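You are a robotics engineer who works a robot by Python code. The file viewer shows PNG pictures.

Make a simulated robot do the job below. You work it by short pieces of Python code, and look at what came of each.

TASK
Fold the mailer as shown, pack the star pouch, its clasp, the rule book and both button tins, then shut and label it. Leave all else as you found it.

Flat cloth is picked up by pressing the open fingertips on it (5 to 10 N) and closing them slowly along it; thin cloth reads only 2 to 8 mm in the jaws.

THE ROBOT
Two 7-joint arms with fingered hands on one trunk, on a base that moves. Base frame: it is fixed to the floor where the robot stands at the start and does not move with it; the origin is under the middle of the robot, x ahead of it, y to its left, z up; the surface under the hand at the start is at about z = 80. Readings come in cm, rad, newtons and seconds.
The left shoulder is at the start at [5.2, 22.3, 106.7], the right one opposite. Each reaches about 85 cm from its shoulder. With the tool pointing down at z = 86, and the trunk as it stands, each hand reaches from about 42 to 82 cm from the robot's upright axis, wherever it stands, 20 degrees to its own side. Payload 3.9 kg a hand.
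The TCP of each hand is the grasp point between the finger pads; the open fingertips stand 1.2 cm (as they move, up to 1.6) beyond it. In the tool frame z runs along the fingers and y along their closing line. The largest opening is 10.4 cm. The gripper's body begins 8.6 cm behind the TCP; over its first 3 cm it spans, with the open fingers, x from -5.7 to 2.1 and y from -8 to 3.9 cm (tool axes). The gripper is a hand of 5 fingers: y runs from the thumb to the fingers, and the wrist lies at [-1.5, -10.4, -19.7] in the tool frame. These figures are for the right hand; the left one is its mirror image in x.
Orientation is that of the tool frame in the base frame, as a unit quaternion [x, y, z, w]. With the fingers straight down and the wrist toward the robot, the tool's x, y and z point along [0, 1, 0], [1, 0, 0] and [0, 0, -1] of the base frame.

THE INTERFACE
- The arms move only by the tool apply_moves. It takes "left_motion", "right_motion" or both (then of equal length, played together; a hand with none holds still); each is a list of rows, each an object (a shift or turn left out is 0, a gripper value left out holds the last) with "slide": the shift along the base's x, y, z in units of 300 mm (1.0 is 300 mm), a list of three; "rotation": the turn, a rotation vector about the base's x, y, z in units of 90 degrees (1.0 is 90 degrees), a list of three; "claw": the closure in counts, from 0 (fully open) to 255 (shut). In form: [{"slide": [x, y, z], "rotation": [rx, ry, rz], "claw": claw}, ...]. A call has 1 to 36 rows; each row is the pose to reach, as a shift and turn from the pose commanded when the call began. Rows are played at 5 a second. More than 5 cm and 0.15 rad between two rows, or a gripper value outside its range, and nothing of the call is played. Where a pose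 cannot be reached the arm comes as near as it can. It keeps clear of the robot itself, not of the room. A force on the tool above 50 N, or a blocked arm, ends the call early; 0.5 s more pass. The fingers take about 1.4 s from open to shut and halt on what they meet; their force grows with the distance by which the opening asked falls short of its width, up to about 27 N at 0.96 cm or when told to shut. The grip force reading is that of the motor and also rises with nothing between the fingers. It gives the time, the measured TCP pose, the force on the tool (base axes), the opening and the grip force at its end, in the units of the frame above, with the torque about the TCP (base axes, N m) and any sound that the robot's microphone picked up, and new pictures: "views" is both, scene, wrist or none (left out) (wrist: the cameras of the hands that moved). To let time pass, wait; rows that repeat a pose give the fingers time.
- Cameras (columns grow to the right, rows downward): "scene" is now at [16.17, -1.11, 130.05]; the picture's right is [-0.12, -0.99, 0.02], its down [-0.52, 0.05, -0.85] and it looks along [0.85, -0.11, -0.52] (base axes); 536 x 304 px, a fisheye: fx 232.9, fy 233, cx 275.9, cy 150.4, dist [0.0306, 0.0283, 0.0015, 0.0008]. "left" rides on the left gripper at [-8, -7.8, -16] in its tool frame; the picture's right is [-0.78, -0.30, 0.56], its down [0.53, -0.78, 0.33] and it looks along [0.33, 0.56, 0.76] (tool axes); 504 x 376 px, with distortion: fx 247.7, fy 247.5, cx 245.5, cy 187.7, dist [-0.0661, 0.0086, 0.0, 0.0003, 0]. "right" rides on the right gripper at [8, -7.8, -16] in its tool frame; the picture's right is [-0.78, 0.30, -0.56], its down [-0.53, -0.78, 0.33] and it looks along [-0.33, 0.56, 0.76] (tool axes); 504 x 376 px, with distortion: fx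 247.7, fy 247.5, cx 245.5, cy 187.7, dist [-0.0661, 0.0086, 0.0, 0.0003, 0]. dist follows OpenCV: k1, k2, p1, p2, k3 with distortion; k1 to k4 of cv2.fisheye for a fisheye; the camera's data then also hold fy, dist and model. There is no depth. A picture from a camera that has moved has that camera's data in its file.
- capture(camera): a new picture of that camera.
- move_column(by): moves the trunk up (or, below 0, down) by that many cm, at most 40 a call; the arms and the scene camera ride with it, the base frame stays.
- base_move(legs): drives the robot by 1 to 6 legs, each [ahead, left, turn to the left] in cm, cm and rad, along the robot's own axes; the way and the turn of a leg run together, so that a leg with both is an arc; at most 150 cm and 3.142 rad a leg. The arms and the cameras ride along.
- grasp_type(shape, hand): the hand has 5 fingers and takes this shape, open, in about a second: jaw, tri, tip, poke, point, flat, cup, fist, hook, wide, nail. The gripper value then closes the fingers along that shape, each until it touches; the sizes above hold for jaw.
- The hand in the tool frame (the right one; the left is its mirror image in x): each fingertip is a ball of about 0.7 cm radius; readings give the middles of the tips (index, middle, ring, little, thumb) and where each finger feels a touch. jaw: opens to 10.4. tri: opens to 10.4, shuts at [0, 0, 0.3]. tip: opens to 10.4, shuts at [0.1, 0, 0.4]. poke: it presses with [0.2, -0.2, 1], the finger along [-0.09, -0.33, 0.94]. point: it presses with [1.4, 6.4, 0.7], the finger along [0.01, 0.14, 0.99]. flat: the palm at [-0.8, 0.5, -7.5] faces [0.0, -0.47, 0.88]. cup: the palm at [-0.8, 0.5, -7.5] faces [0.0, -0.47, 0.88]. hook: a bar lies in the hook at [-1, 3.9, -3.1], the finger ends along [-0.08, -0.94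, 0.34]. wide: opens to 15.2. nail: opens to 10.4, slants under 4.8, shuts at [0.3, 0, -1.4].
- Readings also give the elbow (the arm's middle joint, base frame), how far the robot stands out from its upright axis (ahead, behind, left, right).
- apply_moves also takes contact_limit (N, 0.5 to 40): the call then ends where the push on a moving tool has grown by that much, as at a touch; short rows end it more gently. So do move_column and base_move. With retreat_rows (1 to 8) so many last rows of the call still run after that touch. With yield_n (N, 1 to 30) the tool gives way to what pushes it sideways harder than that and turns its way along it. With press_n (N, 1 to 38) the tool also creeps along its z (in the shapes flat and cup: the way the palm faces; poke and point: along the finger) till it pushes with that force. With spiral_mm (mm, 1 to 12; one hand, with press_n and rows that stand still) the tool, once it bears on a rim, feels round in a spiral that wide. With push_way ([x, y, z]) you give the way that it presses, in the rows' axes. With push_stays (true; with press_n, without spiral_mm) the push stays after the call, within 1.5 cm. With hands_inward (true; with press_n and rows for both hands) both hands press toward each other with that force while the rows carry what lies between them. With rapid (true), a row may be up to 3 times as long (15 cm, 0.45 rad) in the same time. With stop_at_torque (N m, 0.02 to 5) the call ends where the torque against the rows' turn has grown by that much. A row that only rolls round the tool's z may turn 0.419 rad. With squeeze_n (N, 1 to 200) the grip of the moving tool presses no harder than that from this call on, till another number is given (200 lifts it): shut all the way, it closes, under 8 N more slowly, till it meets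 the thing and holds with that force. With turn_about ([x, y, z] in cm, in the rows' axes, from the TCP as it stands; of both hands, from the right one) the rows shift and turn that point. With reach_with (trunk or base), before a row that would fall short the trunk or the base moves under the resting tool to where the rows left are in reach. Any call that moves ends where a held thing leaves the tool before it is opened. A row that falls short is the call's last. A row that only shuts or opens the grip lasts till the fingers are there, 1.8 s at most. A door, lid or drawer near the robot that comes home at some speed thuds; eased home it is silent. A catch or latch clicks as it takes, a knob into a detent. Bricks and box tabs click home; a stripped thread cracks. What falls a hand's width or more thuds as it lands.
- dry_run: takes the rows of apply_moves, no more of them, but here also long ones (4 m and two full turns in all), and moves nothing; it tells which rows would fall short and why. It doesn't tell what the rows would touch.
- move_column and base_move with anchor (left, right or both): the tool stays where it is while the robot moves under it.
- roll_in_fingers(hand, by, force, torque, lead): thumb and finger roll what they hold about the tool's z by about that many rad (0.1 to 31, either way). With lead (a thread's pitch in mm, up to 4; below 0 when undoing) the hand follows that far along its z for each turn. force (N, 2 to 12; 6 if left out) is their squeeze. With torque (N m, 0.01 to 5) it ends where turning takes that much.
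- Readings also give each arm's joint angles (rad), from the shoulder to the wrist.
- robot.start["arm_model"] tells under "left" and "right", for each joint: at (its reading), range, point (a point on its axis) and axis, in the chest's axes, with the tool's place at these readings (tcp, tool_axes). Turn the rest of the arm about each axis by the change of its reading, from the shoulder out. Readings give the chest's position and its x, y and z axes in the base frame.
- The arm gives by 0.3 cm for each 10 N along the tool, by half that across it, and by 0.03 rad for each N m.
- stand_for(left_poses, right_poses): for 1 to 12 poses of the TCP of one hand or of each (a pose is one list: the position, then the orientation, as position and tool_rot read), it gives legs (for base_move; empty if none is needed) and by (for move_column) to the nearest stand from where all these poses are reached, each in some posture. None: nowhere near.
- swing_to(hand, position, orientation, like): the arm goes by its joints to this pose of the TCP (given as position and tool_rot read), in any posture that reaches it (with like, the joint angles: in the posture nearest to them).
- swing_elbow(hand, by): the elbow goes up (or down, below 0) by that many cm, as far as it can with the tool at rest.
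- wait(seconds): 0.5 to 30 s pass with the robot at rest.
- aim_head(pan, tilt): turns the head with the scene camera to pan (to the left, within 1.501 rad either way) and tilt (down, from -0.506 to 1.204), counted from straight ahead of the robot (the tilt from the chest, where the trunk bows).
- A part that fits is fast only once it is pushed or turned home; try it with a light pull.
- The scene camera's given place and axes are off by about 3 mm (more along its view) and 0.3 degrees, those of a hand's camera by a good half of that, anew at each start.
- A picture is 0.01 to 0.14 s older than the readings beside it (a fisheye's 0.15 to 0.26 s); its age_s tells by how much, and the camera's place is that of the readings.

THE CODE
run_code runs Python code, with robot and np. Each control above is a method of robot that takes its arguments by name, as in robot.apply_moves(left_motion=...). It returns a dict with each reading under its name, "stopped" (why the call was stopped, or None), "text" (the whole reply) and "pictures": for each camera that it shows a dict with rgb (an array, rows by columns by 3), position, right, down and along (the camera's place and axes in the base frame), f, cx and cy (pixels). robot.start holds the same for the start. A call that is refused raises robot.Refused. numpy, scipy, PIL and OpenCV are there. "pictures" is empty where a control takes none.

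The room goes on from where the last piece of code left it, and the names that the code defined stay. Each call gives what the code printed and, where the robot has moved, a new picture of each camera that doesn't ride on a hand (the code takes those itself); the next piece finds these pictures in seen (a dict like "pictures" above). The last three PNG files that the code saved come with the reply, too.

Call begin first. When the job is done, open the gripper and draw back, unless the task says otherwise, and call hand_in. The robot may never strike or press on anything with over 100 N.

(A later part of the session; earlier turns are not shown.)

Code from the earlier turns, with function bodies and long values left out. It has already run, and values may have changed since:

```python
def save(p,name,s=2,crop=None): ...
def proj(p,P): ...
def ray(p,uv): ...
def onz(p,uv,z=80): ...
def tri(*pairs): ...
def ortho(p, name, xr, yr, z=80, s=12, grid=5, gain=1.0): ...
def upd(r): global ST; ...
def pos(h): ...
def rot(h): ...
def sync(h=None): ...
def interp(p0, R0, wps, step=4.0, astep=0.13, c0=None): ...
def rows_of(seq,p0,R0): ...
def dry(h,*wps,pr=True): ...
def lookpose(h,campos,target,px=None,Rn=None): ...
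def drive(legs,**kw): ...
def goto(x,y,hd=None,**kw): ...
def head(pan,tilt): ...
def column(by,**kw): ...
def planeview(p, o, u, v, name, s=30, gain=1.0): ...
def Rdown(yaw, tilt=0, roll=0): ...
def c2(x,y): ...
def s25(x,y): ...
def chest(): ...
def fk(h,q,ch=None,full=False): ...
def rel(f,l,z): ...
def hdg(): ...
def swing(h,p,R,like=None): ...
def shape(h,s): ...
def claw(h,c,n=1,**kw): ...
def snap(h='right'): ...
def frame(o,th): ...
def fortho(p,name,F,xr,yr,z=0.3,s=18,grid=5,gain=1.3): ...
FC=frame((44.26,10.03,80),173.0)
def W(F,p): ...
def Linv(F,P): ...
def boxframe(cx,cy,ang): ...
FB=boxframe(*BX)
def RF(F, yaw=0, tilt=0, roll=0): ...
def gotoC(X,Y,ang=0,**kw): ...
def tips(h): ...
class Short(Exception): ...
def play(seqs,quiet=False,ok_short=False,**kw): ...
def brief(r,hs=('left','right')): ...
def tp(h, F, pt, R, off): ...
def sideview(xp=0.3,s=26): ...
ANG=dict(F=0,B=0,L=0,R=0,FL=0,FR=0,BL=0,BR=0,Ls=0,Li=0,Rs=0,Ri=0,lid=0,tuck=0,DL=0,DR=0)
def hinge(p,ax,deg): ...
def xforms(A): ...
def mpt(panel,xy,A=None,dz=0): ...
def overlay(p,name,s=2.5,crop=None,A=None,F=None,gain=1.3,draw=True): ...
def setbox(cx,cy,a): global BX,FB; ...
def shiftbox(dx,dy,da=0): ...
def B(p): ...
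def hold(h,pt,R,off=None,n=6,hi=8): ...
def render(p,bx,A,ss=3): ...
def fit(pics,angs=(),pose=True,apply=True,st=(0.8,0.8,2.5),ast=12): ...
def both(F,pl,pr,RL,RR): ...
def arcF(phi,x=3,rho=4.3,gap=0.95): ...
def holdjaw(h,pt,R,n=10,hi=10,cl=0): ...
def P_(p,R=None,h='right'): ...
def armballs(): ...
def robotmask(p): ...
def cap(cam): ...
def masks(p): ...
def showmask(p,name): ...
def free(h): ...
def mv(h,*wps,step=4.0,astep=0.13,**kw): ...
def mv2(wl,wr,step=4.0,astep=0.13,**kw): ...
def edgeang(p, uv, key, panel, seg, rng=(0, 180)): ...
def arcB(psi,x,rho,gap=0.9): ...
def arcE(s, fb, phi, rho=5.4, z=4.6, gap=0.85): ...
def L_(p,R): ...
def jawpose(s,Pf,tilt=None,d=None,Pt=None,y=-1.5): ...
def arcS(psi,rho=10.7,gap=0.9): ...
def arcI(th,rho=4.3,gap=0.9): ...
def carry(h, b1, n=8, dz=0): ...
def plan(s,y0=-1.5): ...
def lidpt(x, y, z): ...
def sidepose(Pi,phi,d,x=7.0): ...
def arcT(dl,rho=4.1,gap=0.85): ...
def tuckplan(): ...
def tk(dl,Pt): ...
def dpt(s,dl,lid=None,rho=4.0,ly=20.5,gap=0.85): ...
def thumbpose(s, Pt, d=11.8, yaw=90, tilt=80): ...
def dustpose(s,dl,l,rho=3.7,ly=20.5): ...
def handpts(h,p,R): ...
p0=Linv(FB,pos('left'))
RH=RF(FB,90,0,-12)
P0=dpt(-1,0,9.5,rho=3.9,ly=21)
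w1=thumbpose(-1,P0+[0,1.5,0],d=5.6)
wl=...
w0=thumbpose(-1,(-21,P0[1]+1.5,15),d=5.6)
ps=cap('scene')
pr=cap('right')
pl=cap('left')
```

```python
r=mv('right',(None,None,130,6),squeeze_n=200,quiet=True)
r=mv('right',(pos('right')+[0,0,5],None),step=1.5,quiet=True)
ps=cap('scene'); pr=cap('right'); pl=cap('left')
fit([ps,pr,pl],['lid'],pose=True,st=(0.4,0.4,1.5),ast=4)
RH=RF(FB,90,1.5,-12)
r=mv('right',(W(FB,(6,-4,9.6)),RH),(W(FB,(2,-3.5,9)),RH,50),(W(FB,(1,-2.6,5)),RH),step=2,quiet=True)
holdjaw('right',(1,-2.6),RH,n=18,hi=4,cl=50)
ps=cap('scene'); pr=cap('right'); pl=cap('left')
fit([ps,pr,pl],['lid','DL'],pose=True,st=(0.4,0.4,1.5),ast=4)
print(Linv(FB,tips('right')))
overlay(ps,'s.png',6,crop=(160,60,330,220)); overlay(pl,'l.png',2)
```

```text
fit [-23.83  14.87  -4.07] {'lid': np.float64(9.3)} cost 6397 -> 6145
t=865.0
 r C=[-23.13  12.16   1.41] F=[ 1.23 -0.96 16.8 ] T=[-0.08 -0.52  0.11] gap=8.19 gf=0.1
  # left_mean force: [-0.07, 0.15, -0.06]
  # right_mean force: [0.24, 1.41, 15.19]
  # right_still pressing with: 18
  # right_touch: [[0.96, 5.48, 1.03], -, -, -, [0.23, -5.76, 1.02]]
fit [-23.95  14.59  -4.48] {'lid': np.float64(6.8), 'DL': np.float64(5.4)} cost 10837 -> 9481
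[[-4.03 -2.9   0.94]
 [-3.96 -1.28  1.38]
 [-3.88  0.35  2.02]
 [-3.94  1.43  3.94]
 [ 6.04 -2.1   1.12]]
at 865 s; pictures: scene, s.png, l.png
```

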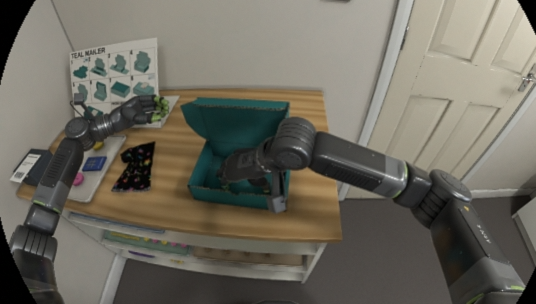

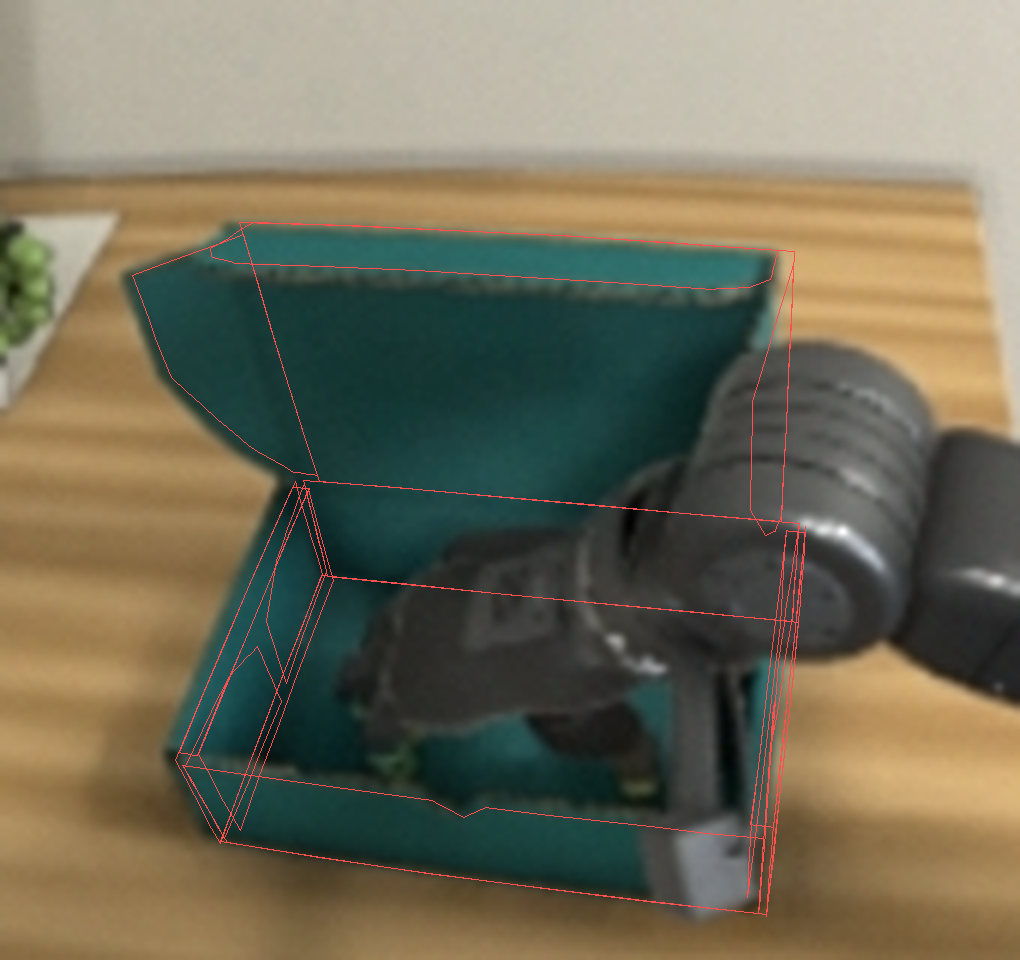

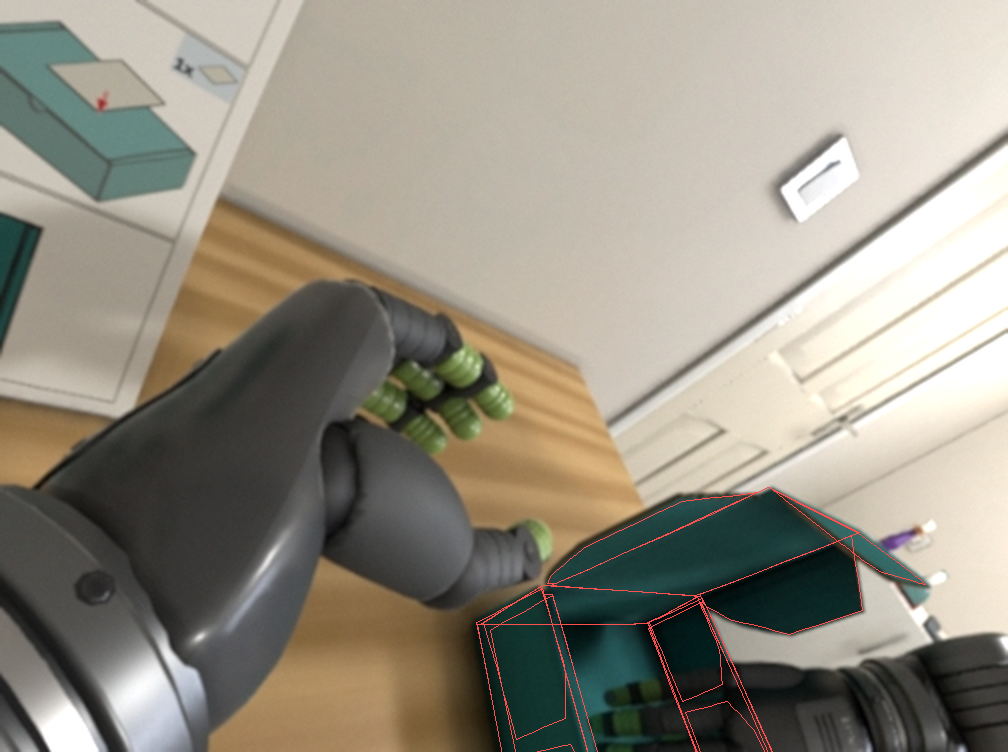

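```python
ANG.update(lid=8.5,DL=0)
P0=dpt(-1,0,8.5,rho=3.9,ly=21)
r=mv('left',thumbpose(-1,(-20,P0[1]+1.8,14),d=5.6),thumbpose(-1,P0+[0,1.8,0],d=5.6),step=1.5)
wl=[thumbpose(-1,dpt(-1,dl,l,rho=3.9,ly=21),d=5.6) for dl,l in ((0,8.5),(15,13),(30,17),(45,19))]
r=mv('left',*wl,step=0.7)
print(Linv(FB,tips('left')))
ps=cap('scene'); pr=cap('right'); pl=cap('left')
ANG.update(lid=18,DL=45)
fit([ps,pr,pl],['lid','DL'],pose=True,st=(0.3,0.3,1.0),ast=6)
overlay(ps,'s.png',6,crop=(160,60,330,220)); overlay(pl,'l.png',2); overlay(pr,'r.png',2)
```

```text
t=867.9
 l C=[-37.54  28.3   13.88] F=[-0.19 -0.12  0.5 ] T=[0.02 0.01 0.01] gap=4.0 gf=0.0
  # right_still pressing with: 18
  # right_touch: [[0.88, 5.29, 1.13], -, -, -, [0.11, -5.85, 1.05]]
t=870.7
 l C=[-37.27  22.2   13.08] F=[-1.18  3.88  0.9 ] T=[ 0.01 -0.04 -0.01] gap=4.15 gf=0.1
  # left_touch: [-, -, -, -, [-0.03, -3.17, 0.66]]
  # right_still pressing with: 18
  # right_touch: [[0.88, 5.29, 1.05], -, -, -, [0.13, -5.81, 0.98]]
[[-13.38   9.34  13.61]
 [-13.74   9.34  11.9 ]
 [-14.31   9.43  10.4 ]
 [-15.8    9.51   9.1 ]
 [-13.54   3.85  13.13]]
fit [-23.82  14.72  -4.15] {'lid': np.float64(23.1), 'DL': np.float64(47.0)} cost 13420 -> 9747
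at 871 s; pictures: scene, s.png, l.png, r.png
```

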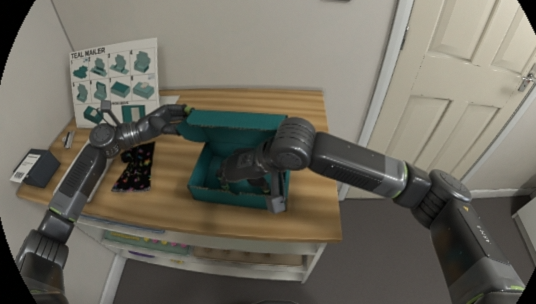

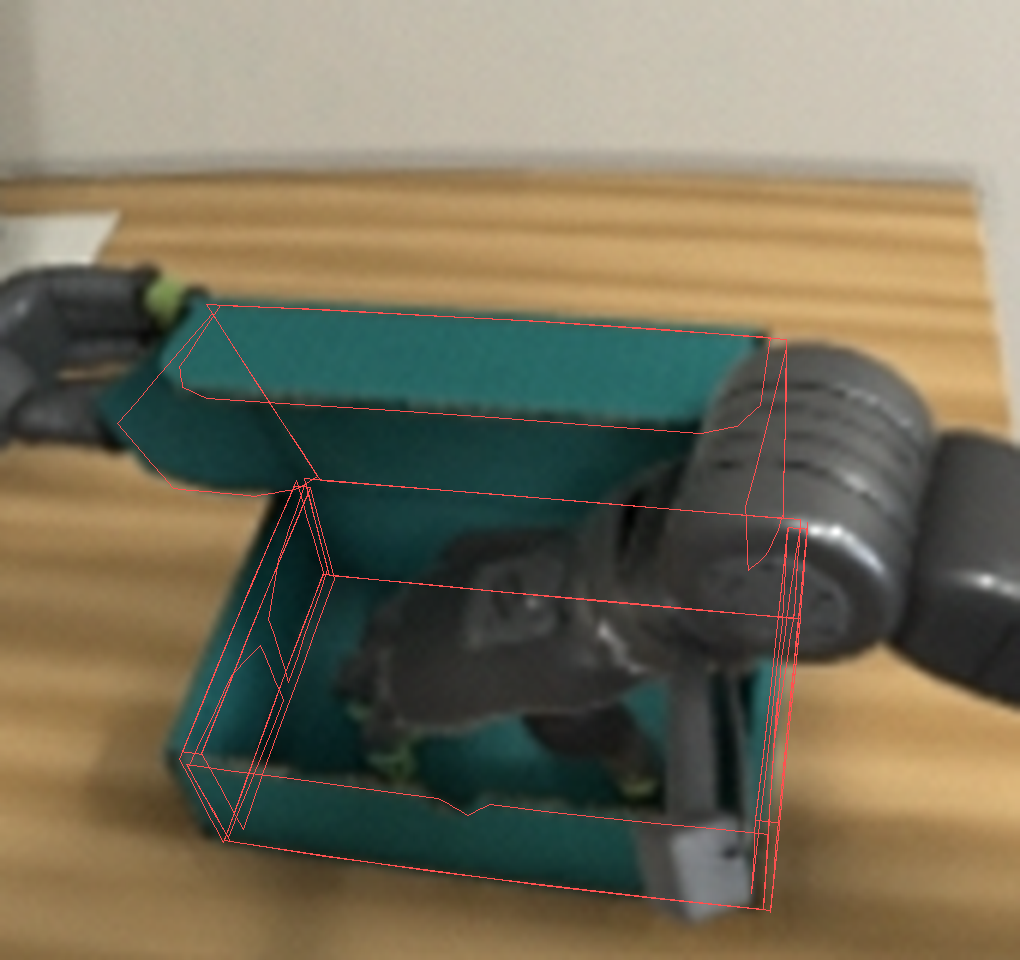

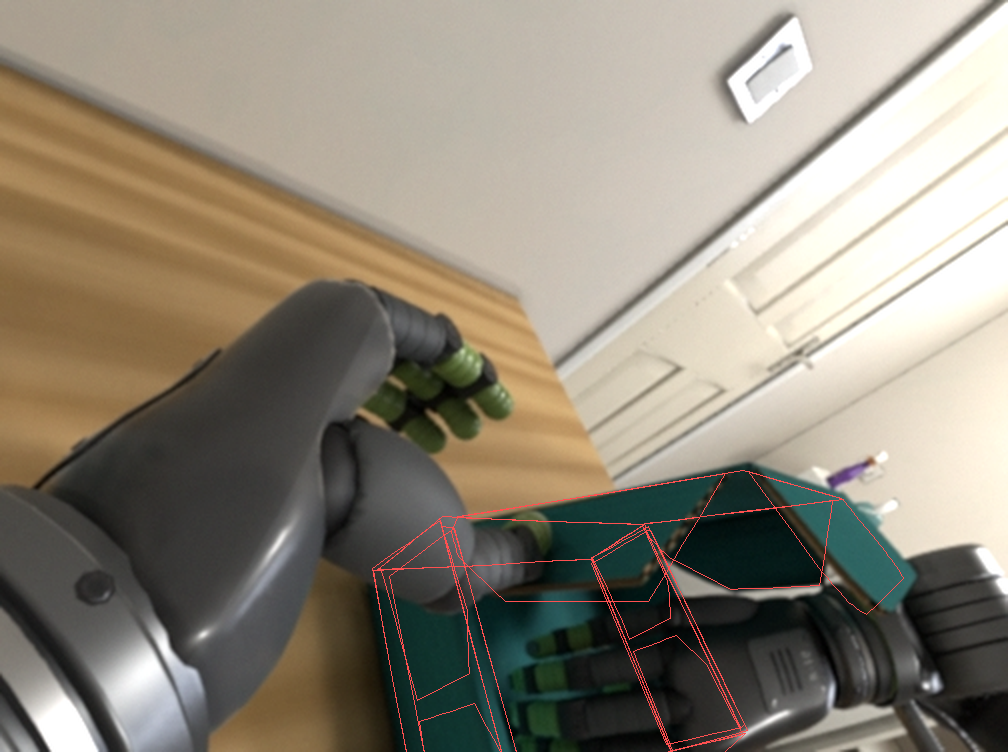

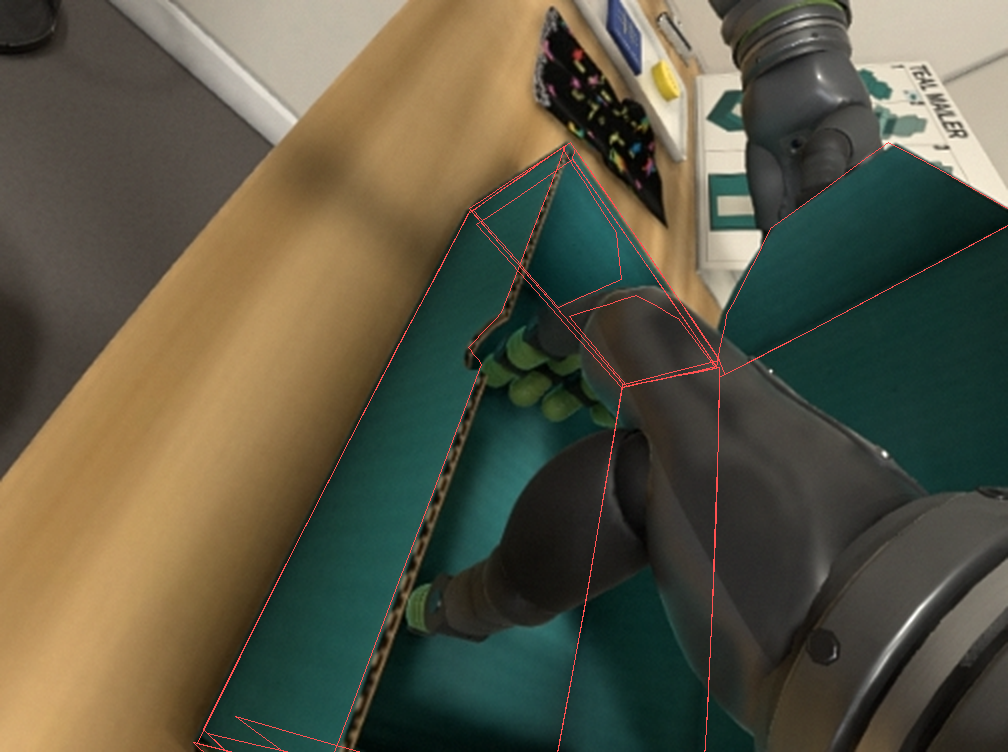

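```python
wl=[thumbpose(-1,dpt(-1,dl,l,rho=3.9,ly=21.3),d=5.6) for dl,l in ((58,21),(72,20),(86,19),(100,17))]
r=mv('left',*wl,step=0.6)
print(Linv(FB,tips('left')))
ps=cap('scene'); pr=cap('right'); pl=cap('left')
ANG.update(lid=17,DL=100)
fit([pr,pl],['lid'],pose=False,ast=6)
overlay(ps,'s.png',6,crop=(160,60,330,220)); overlay(pl,'l.png',2); overlay(pr,'r.png',2)
```

```text
t=873.0
 l C=[-34.18  20.28  13.12] F=[-1.99 -0.24  0.6 ] T=[-0.04 -0.05 -0.06] gap=4.19 gf=0.1
  # left_touch: [-, -, -, -, [-0.42, -3.42, 1.2]]
  # right_still pressing with: 18
  # right_touch: [[0.92, 5.27, 1.12], -, -, -, [0.07, -5.82, 0.99]]
[[-10.2    7.58  13.64]
 [-10.56   7.59  11.94]
 [-11.13   7.68  10.44]
 [-12.62   7.78   9.14]
 [-10.45   1.83  13.08]]
fit [-23.82  14.72  -4.15] {'lid': np.float64(12.9)} cost 11127 -> 9772
at 873 s; pictures: scene, s.png, l.png, r.png
```

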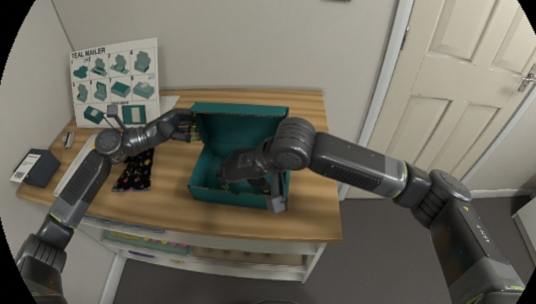

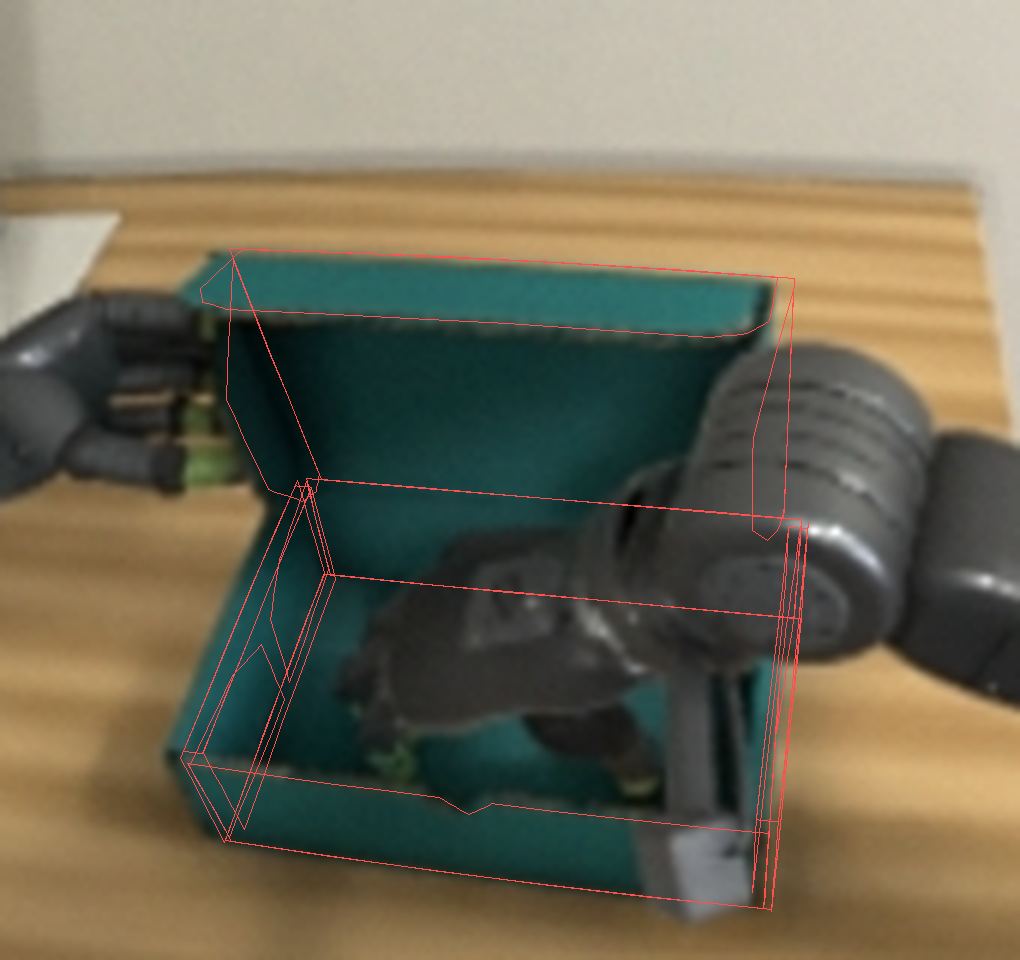

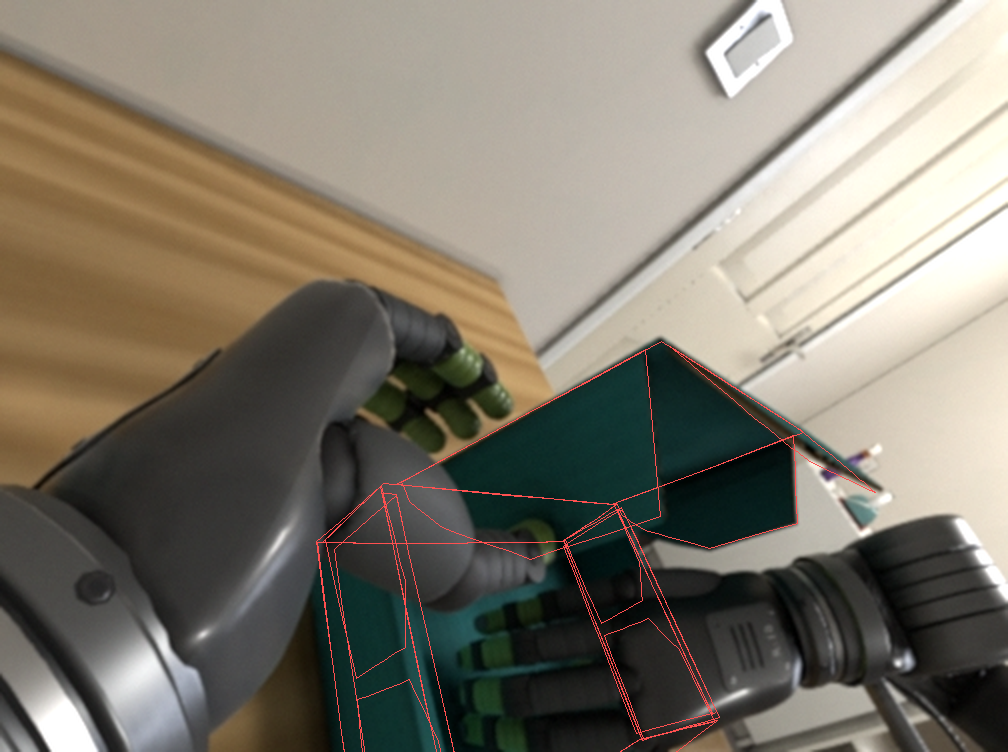

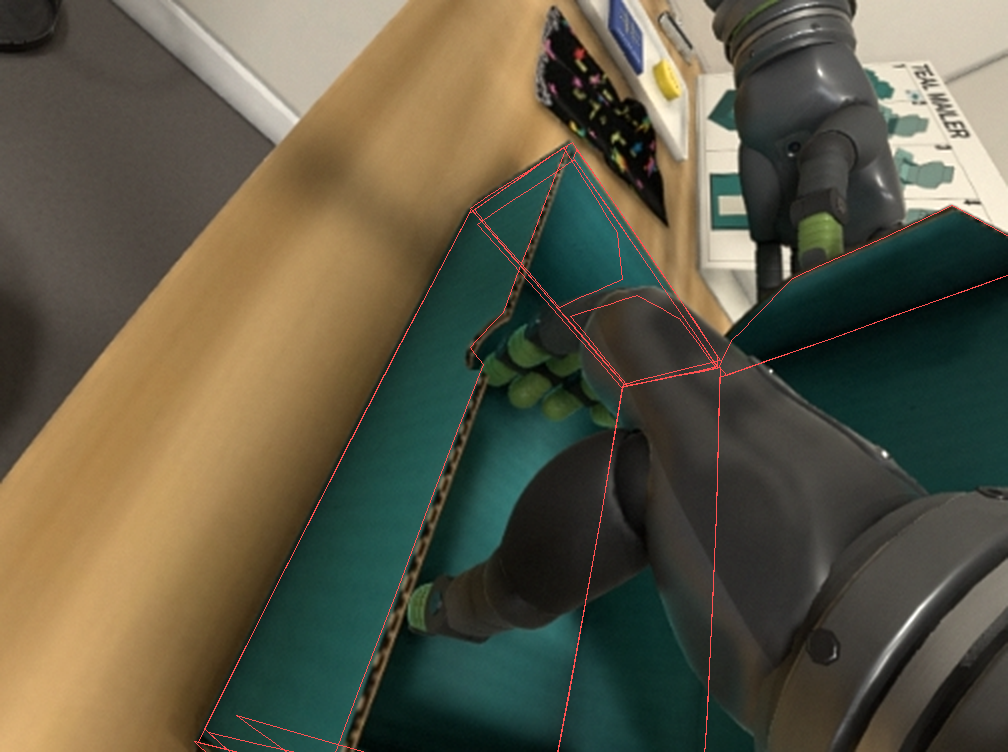

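```python
wp=[thumbpose(-1,dpt(-1,dl,l,rho=3.9,ly=22),d=d)+(4,) for dl,l,d in ((101,10,5.6),(115,9,5.4),(128,8,4.9))]
r=mv('left',*wp,step=0.4)
print(Linv(FB,tips('left')))
ps=cap('scene'); pr=cap('right'); pl=cap('left')
ANG.update(lid=8,DL=128)
fit([pl],['lid'],pose=False,ast=3)
overlay(ps,'s.png',6,crop=(160,60,330,220)); overlay(pl,'l.png',2); overlay(pr,'r.png',2)
```

```text
t=876.0
 l C=[-32.22  21.11  14.61] F=[-3.19  0.52  0.1 ] T=[-0.01 -0.01 -0.04] gap=2.91 gf=1.0
  # left_touch: [-, -, [2.75, 1.33, -0.04], -, [0.01, -1.77, 0.69]]
  # right_still pressing with: 18
  # right_touch: [[0.95, 5.35, 1.09], -, -, -, [0.13, -5.85, 1.11]]
[[ -8.38   7.72  15.16]
 [ -8.64   7.99  13.35]
 [ -9.42   7.66  11.82]
 [-10.81   7.63  10.63]
 [ -8.72   3.53  14.52]]
fit [-23.82  14.72  -4.15] {'lid': np.float64(6.9)} cost 4538 -> 4172
at 876 s; pictures: scene, s.png, l.png, r.png
```

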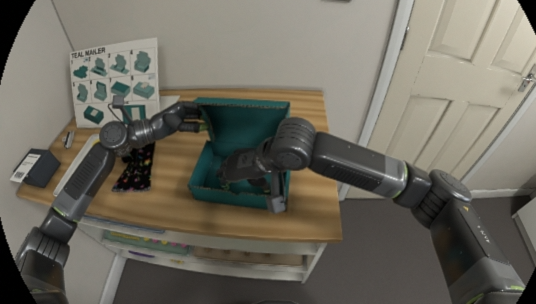

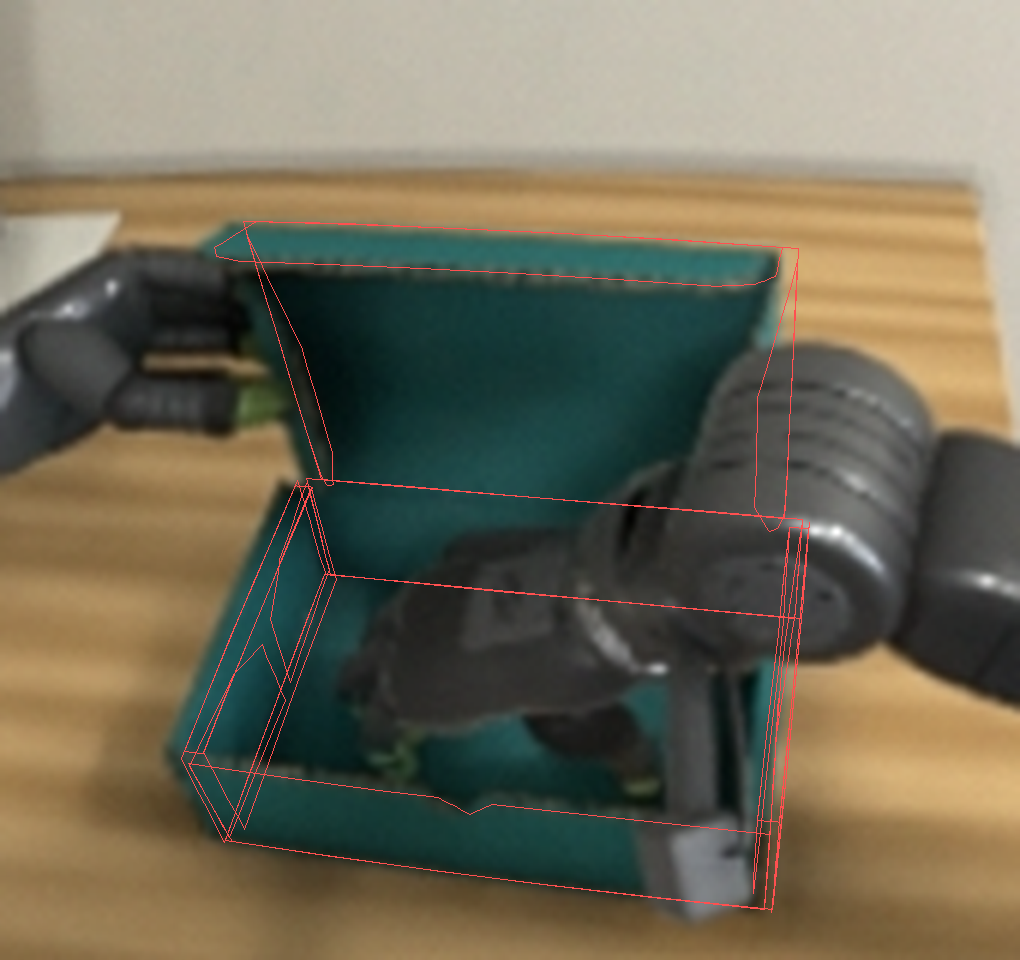

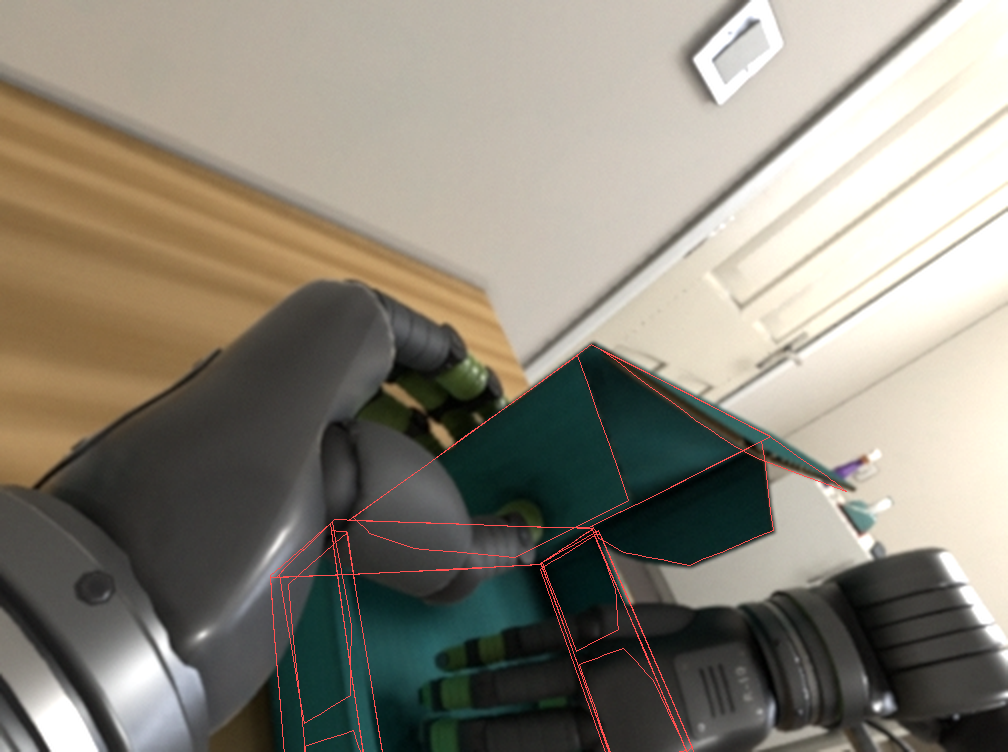

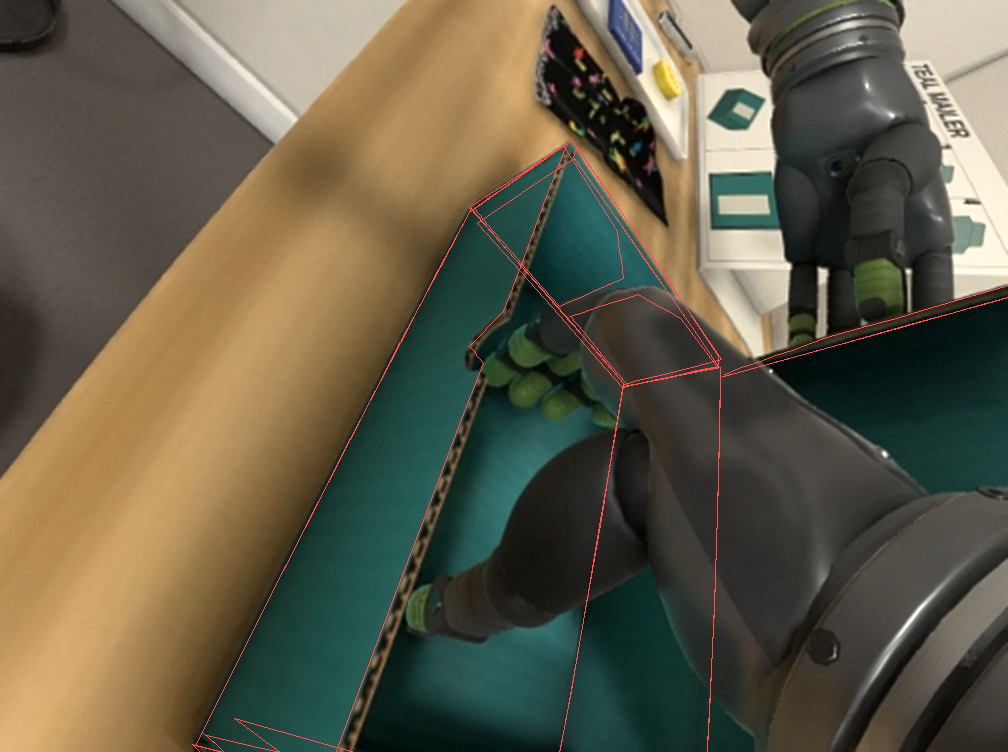

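```python
wp=[thumbpose(-1,dpt(-1,dl,l,rho=3.9,ly=22),d=d)+(4,) for dl,l,d in ((137,6,4.6),(143,5,4.3))]
r=mv('left',*wp,step=0.4)
print(Linv(FB,tips('left')))
pr1=cap('right'); ANG.update(DL=142,lid=5); overlay(pr1,'r1.png',4,crop=(304,60,504,260))
wp=[thumbpose(-1,dpt(-1,dl,l,rho=3.9,ly=22),d=5.3)+(3,) for dl,l in ((125,6),(105,7),(80,7))]
r=mv('left',*wp,thumbpose(-1,(-18,3,14),d=5.3),step=0.8)
ps=cap('scene'); pr=cap('right'); pl=cap('left')
ANG.update(DL=98)
fit([pl],['lid'],pose=False,ast=3); fit([pr],['DL'],pose=False,ast=3)
overlay(ps,'s.png',6,crop=(160,60,330,220)); overlay(pr,'r.png',4,crop=(304,60,504,260))
```

```text
t=878.1
 l C=[-31.21  21.91  14.87] F=[-4.22 -0.11 -0.6 ] T=[-0.01  0.04 -0.05] gap=2.81 gf=2.1
  # left_touch: [[-0.6, 1.4, 0.45], -, [2.74, 1.17, -0.06], -, [0.03, -1.49, 0.58]]
  # right_still pressing with: 18
  # right_touch: [[0.91, 5.31, 1.01], -, -, -, [0.12, -5.94, 0.91]]
[[-7.43  8.59 15.42]
 [-7.8   8.66 13.71]
 [-8.38  8.43 12.13]
 [-9.8   8.49 10.82]
 [-7.69  4.59 14.69]]
t=882.0
 l C=[-41.42  21.61  13.98] F=[-1.66 -0.41  0.1 ] T=[ 0.02  0.   -0.05] gap=3.88 gf=0.0
  # right_still pressing with: 18
  # right_touch: [[0.87, 5.26, 1.09], -, -, -, [0.06, -5.82, 1.05]]
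fit [-23.82  14.72  -4.15] {'lid': np.float64(7.1)} cost 2185 -> 1811
fit [-23.82  14.72  -4.15] {'DL': np.float64(101.6)} cost 6385 -> 6276
at 882 s; pictures: scene, r1.png, s.png, r.png
```

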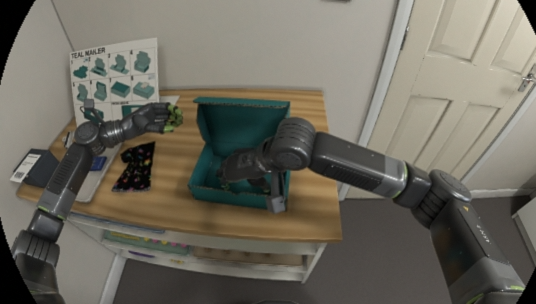

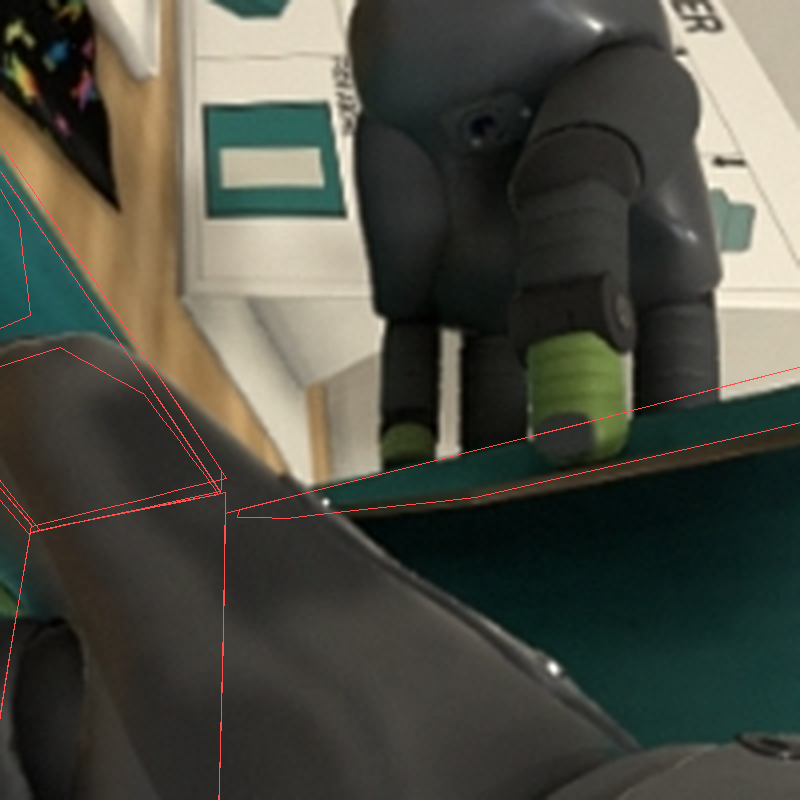

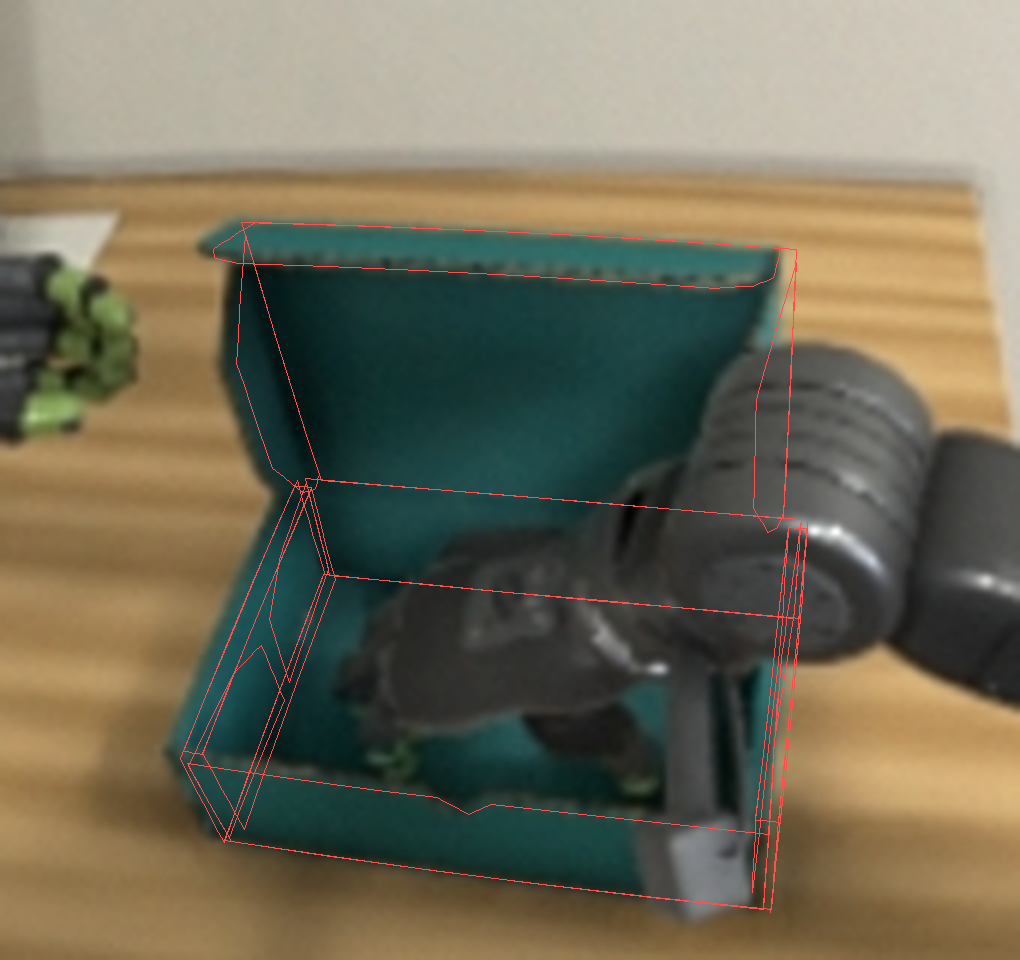

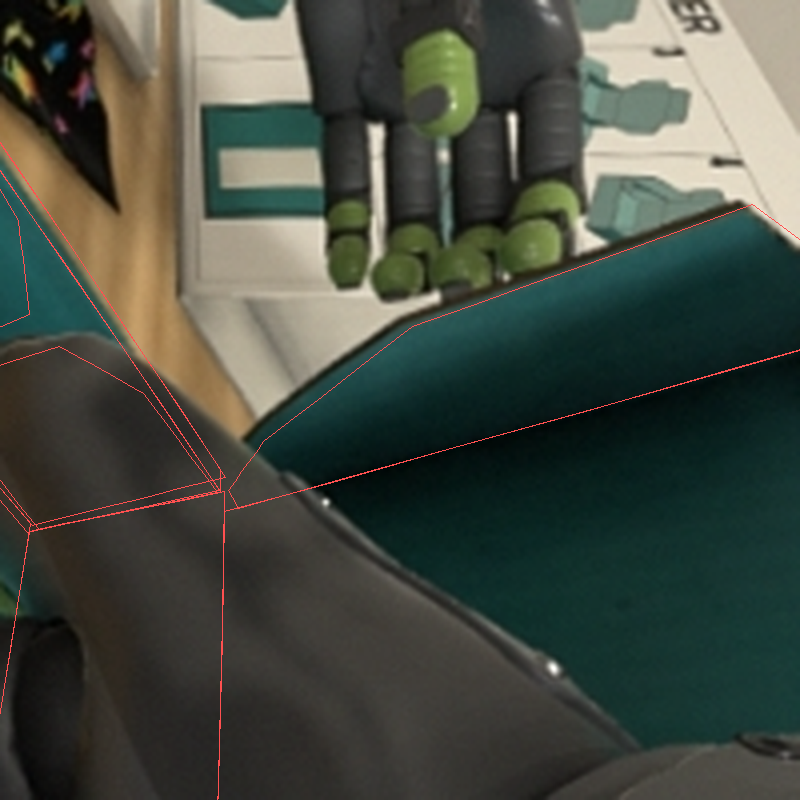

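```python
ANG.update(DL=100,lid=7)
def edgept(l,off=0.8,ly=23.3):
    A=dict(ANG); A['lid']=l; P=mpt('lid',(-8.5,ly),A,dz=5.1+off); return P
for l in (7,-10,-30,-50): print(edgept(l))
E0=edgept(7,off=2.0)
w=[thumbpose(-1,(-17,E0[1],E0[2]),d=11.8)+(7,),thumbpose(-1,E0,d=11.8)]
wl=[thumbpose(-1,edgept(l),d=11.8) for l in (7,-3,-13,-23,-33,-43,-52)]
dry('left',*w,*wl)
r=mv('left',*w,step=1.5)
r=mv('left',*wl[:4],step=0.8)
ps=cap('scene'); pl=cap('left'); ANG['lid']=-23
overlay(ps,'s.png',6,crop=(160,60,330,220)); overlay(pl,'l.png',2)
```

```text
[-8.5   1.23 15.74]
[-8.5   4.26 17.23]
[-8.5   8.2  17.77]
[-8.5  12.08 16.93]
left 15 rows: every row is in reach
left fingertips at the last pose, as now bent (base frame): [[70.0, -29.6, 97.3], [70.3, -29.6, 95.6], [70.8, -29.9, 94.0], [72.3, -30.4, 92.8], [71.2, -24.4, 96.6]]
t=885.1
 l C=[-32.11  21.27  15.73] F=[ 0.04 -0.3   0.5 ] T=[-0.01  0.02  0.02] gap=10.38 gf=0.0
  # right_still pressing with: 18
  # right_touch: [[0.9, 5.34, 1.0], -, -, -, [0.09, -5.79, 0.96]]
t=887.8
 l C=[-31.85  28.05  17.78] F=[-0.3  -2.46 -0.6 ] T=[-0.02 -0.02  0.  ] gap=9.91 gf=0.0
  # left_touch: [-, -, -, -, [0.18, -5.19, -0.48]]
  # right_still pressing with: 18
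  # right_touch: [[0.96, 5.31, 0.98], -, -, -, [0.12, -5.76, 0.93]]
at 888 s; pictures: scene, s.png, l.png
```

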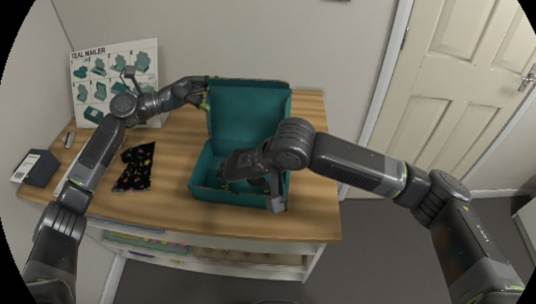

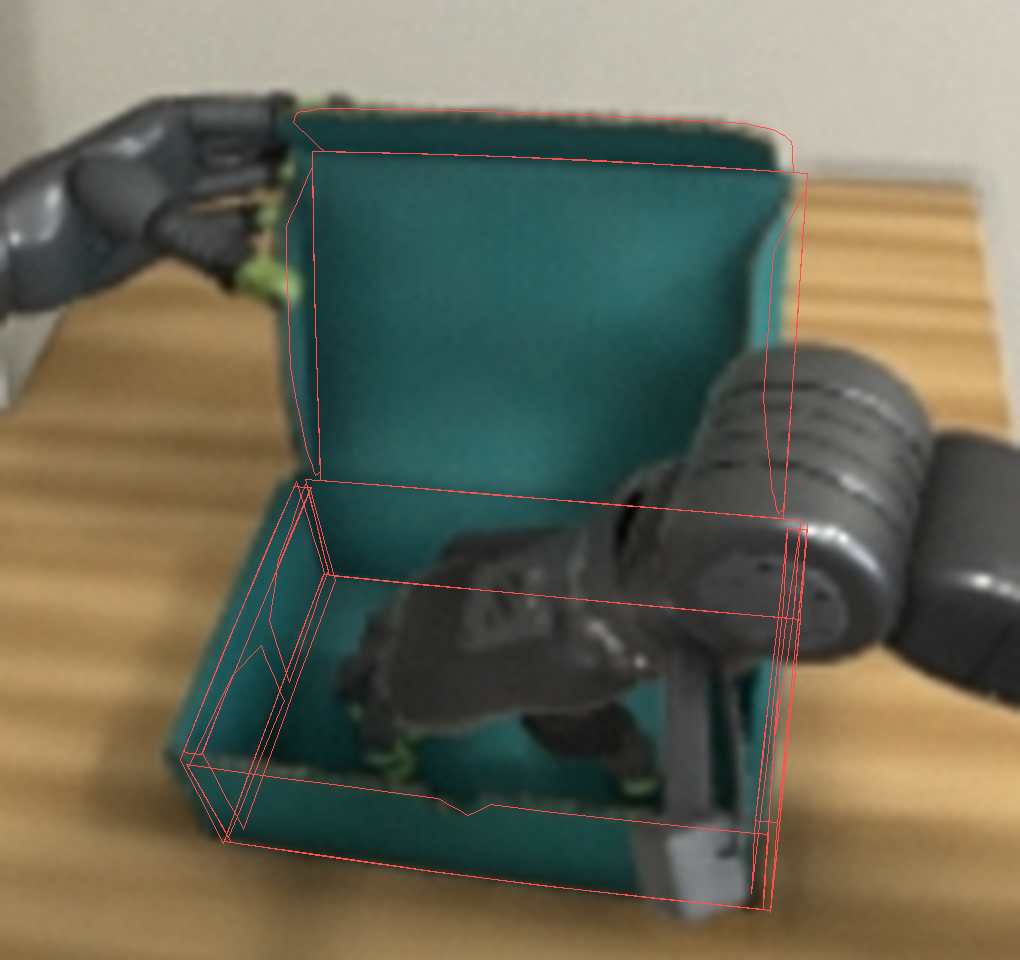

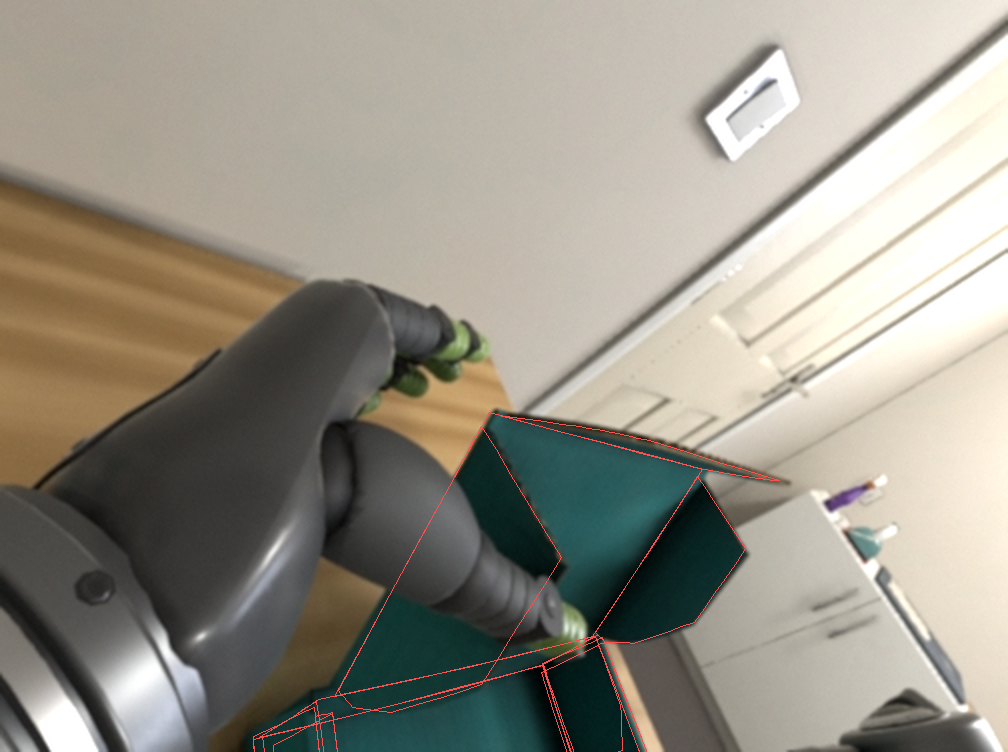

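```python
wl=[thumbpose(-1,edgept(l,ly=23.0),d=11.8) for l in (-33,-43,-56)]
r=mv('left',*wl,step=0.8)
wl=[thumbpose(-1,edgept(l,ly=23.0),d=11.8) for l in (-43,-30,-17,-5)]
r=mv('left',*wl,step=1.2)
r=mv('left',thumbpose(-1,edgept(-5,ly=23.0)+[-10,0,0],d=11.8),step=2)
ps=cap('scene'); pl=cap('left'); ANG['lid']=-15
fit([pl,ps],['lid'],pose=False,ast=5)
overlay(ps,'s.png',6,crop=(160,60,330,220)); overlay(pl,'l.png',2)
```

```text
t=890.3
 l C=[-31.2   34.17  16.44] F=[ 0.57 -2.15  0.9 ] T=[-0.08  0.03  0.04] gap=9.38 gf=0.0
  # left_touch: [-, -, -, -, [0.66, -5.29, -0.51]]
  # right_still pressing with: 18
  # right_touch: [[0.89, 5.22, 1.02], -, -, -, [0.07, -5.84, 1.0]]
t=893.1
 l C=[-31.9   24.49  16.57] F=[-0.01  0.91  0.8 ] T=[-0.01 -0.04 -0.01] gap=10.4 gf=0.1
  # left_touch: [[-1.0, 4.45, -1.73], -, -, -, -]
  # right_still pressing with: 18
  # right_touch: [[0.86, 5.18, 1.01], -, -, -, [0.09, -5.84, 1.06]]
t=894.7
 l C=[-42.06  25.37  16.57] F=[-0.47  0.55  0.8 ] T=[ 0.02 -0.02 -0.01] gap=10.39 gf=0.0
  # right_still pressing with: 18
  # right_touch: [[0.91, 5.3, 1.09], -, -, -, [0.09, -5.77, 1.0]]
fit [-23.82  14.72  -4.15] {'lid': np.float64(-25.9)} cost 6290 -> 2750
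at 895 s; pictures: scene, s.png, l.png
```

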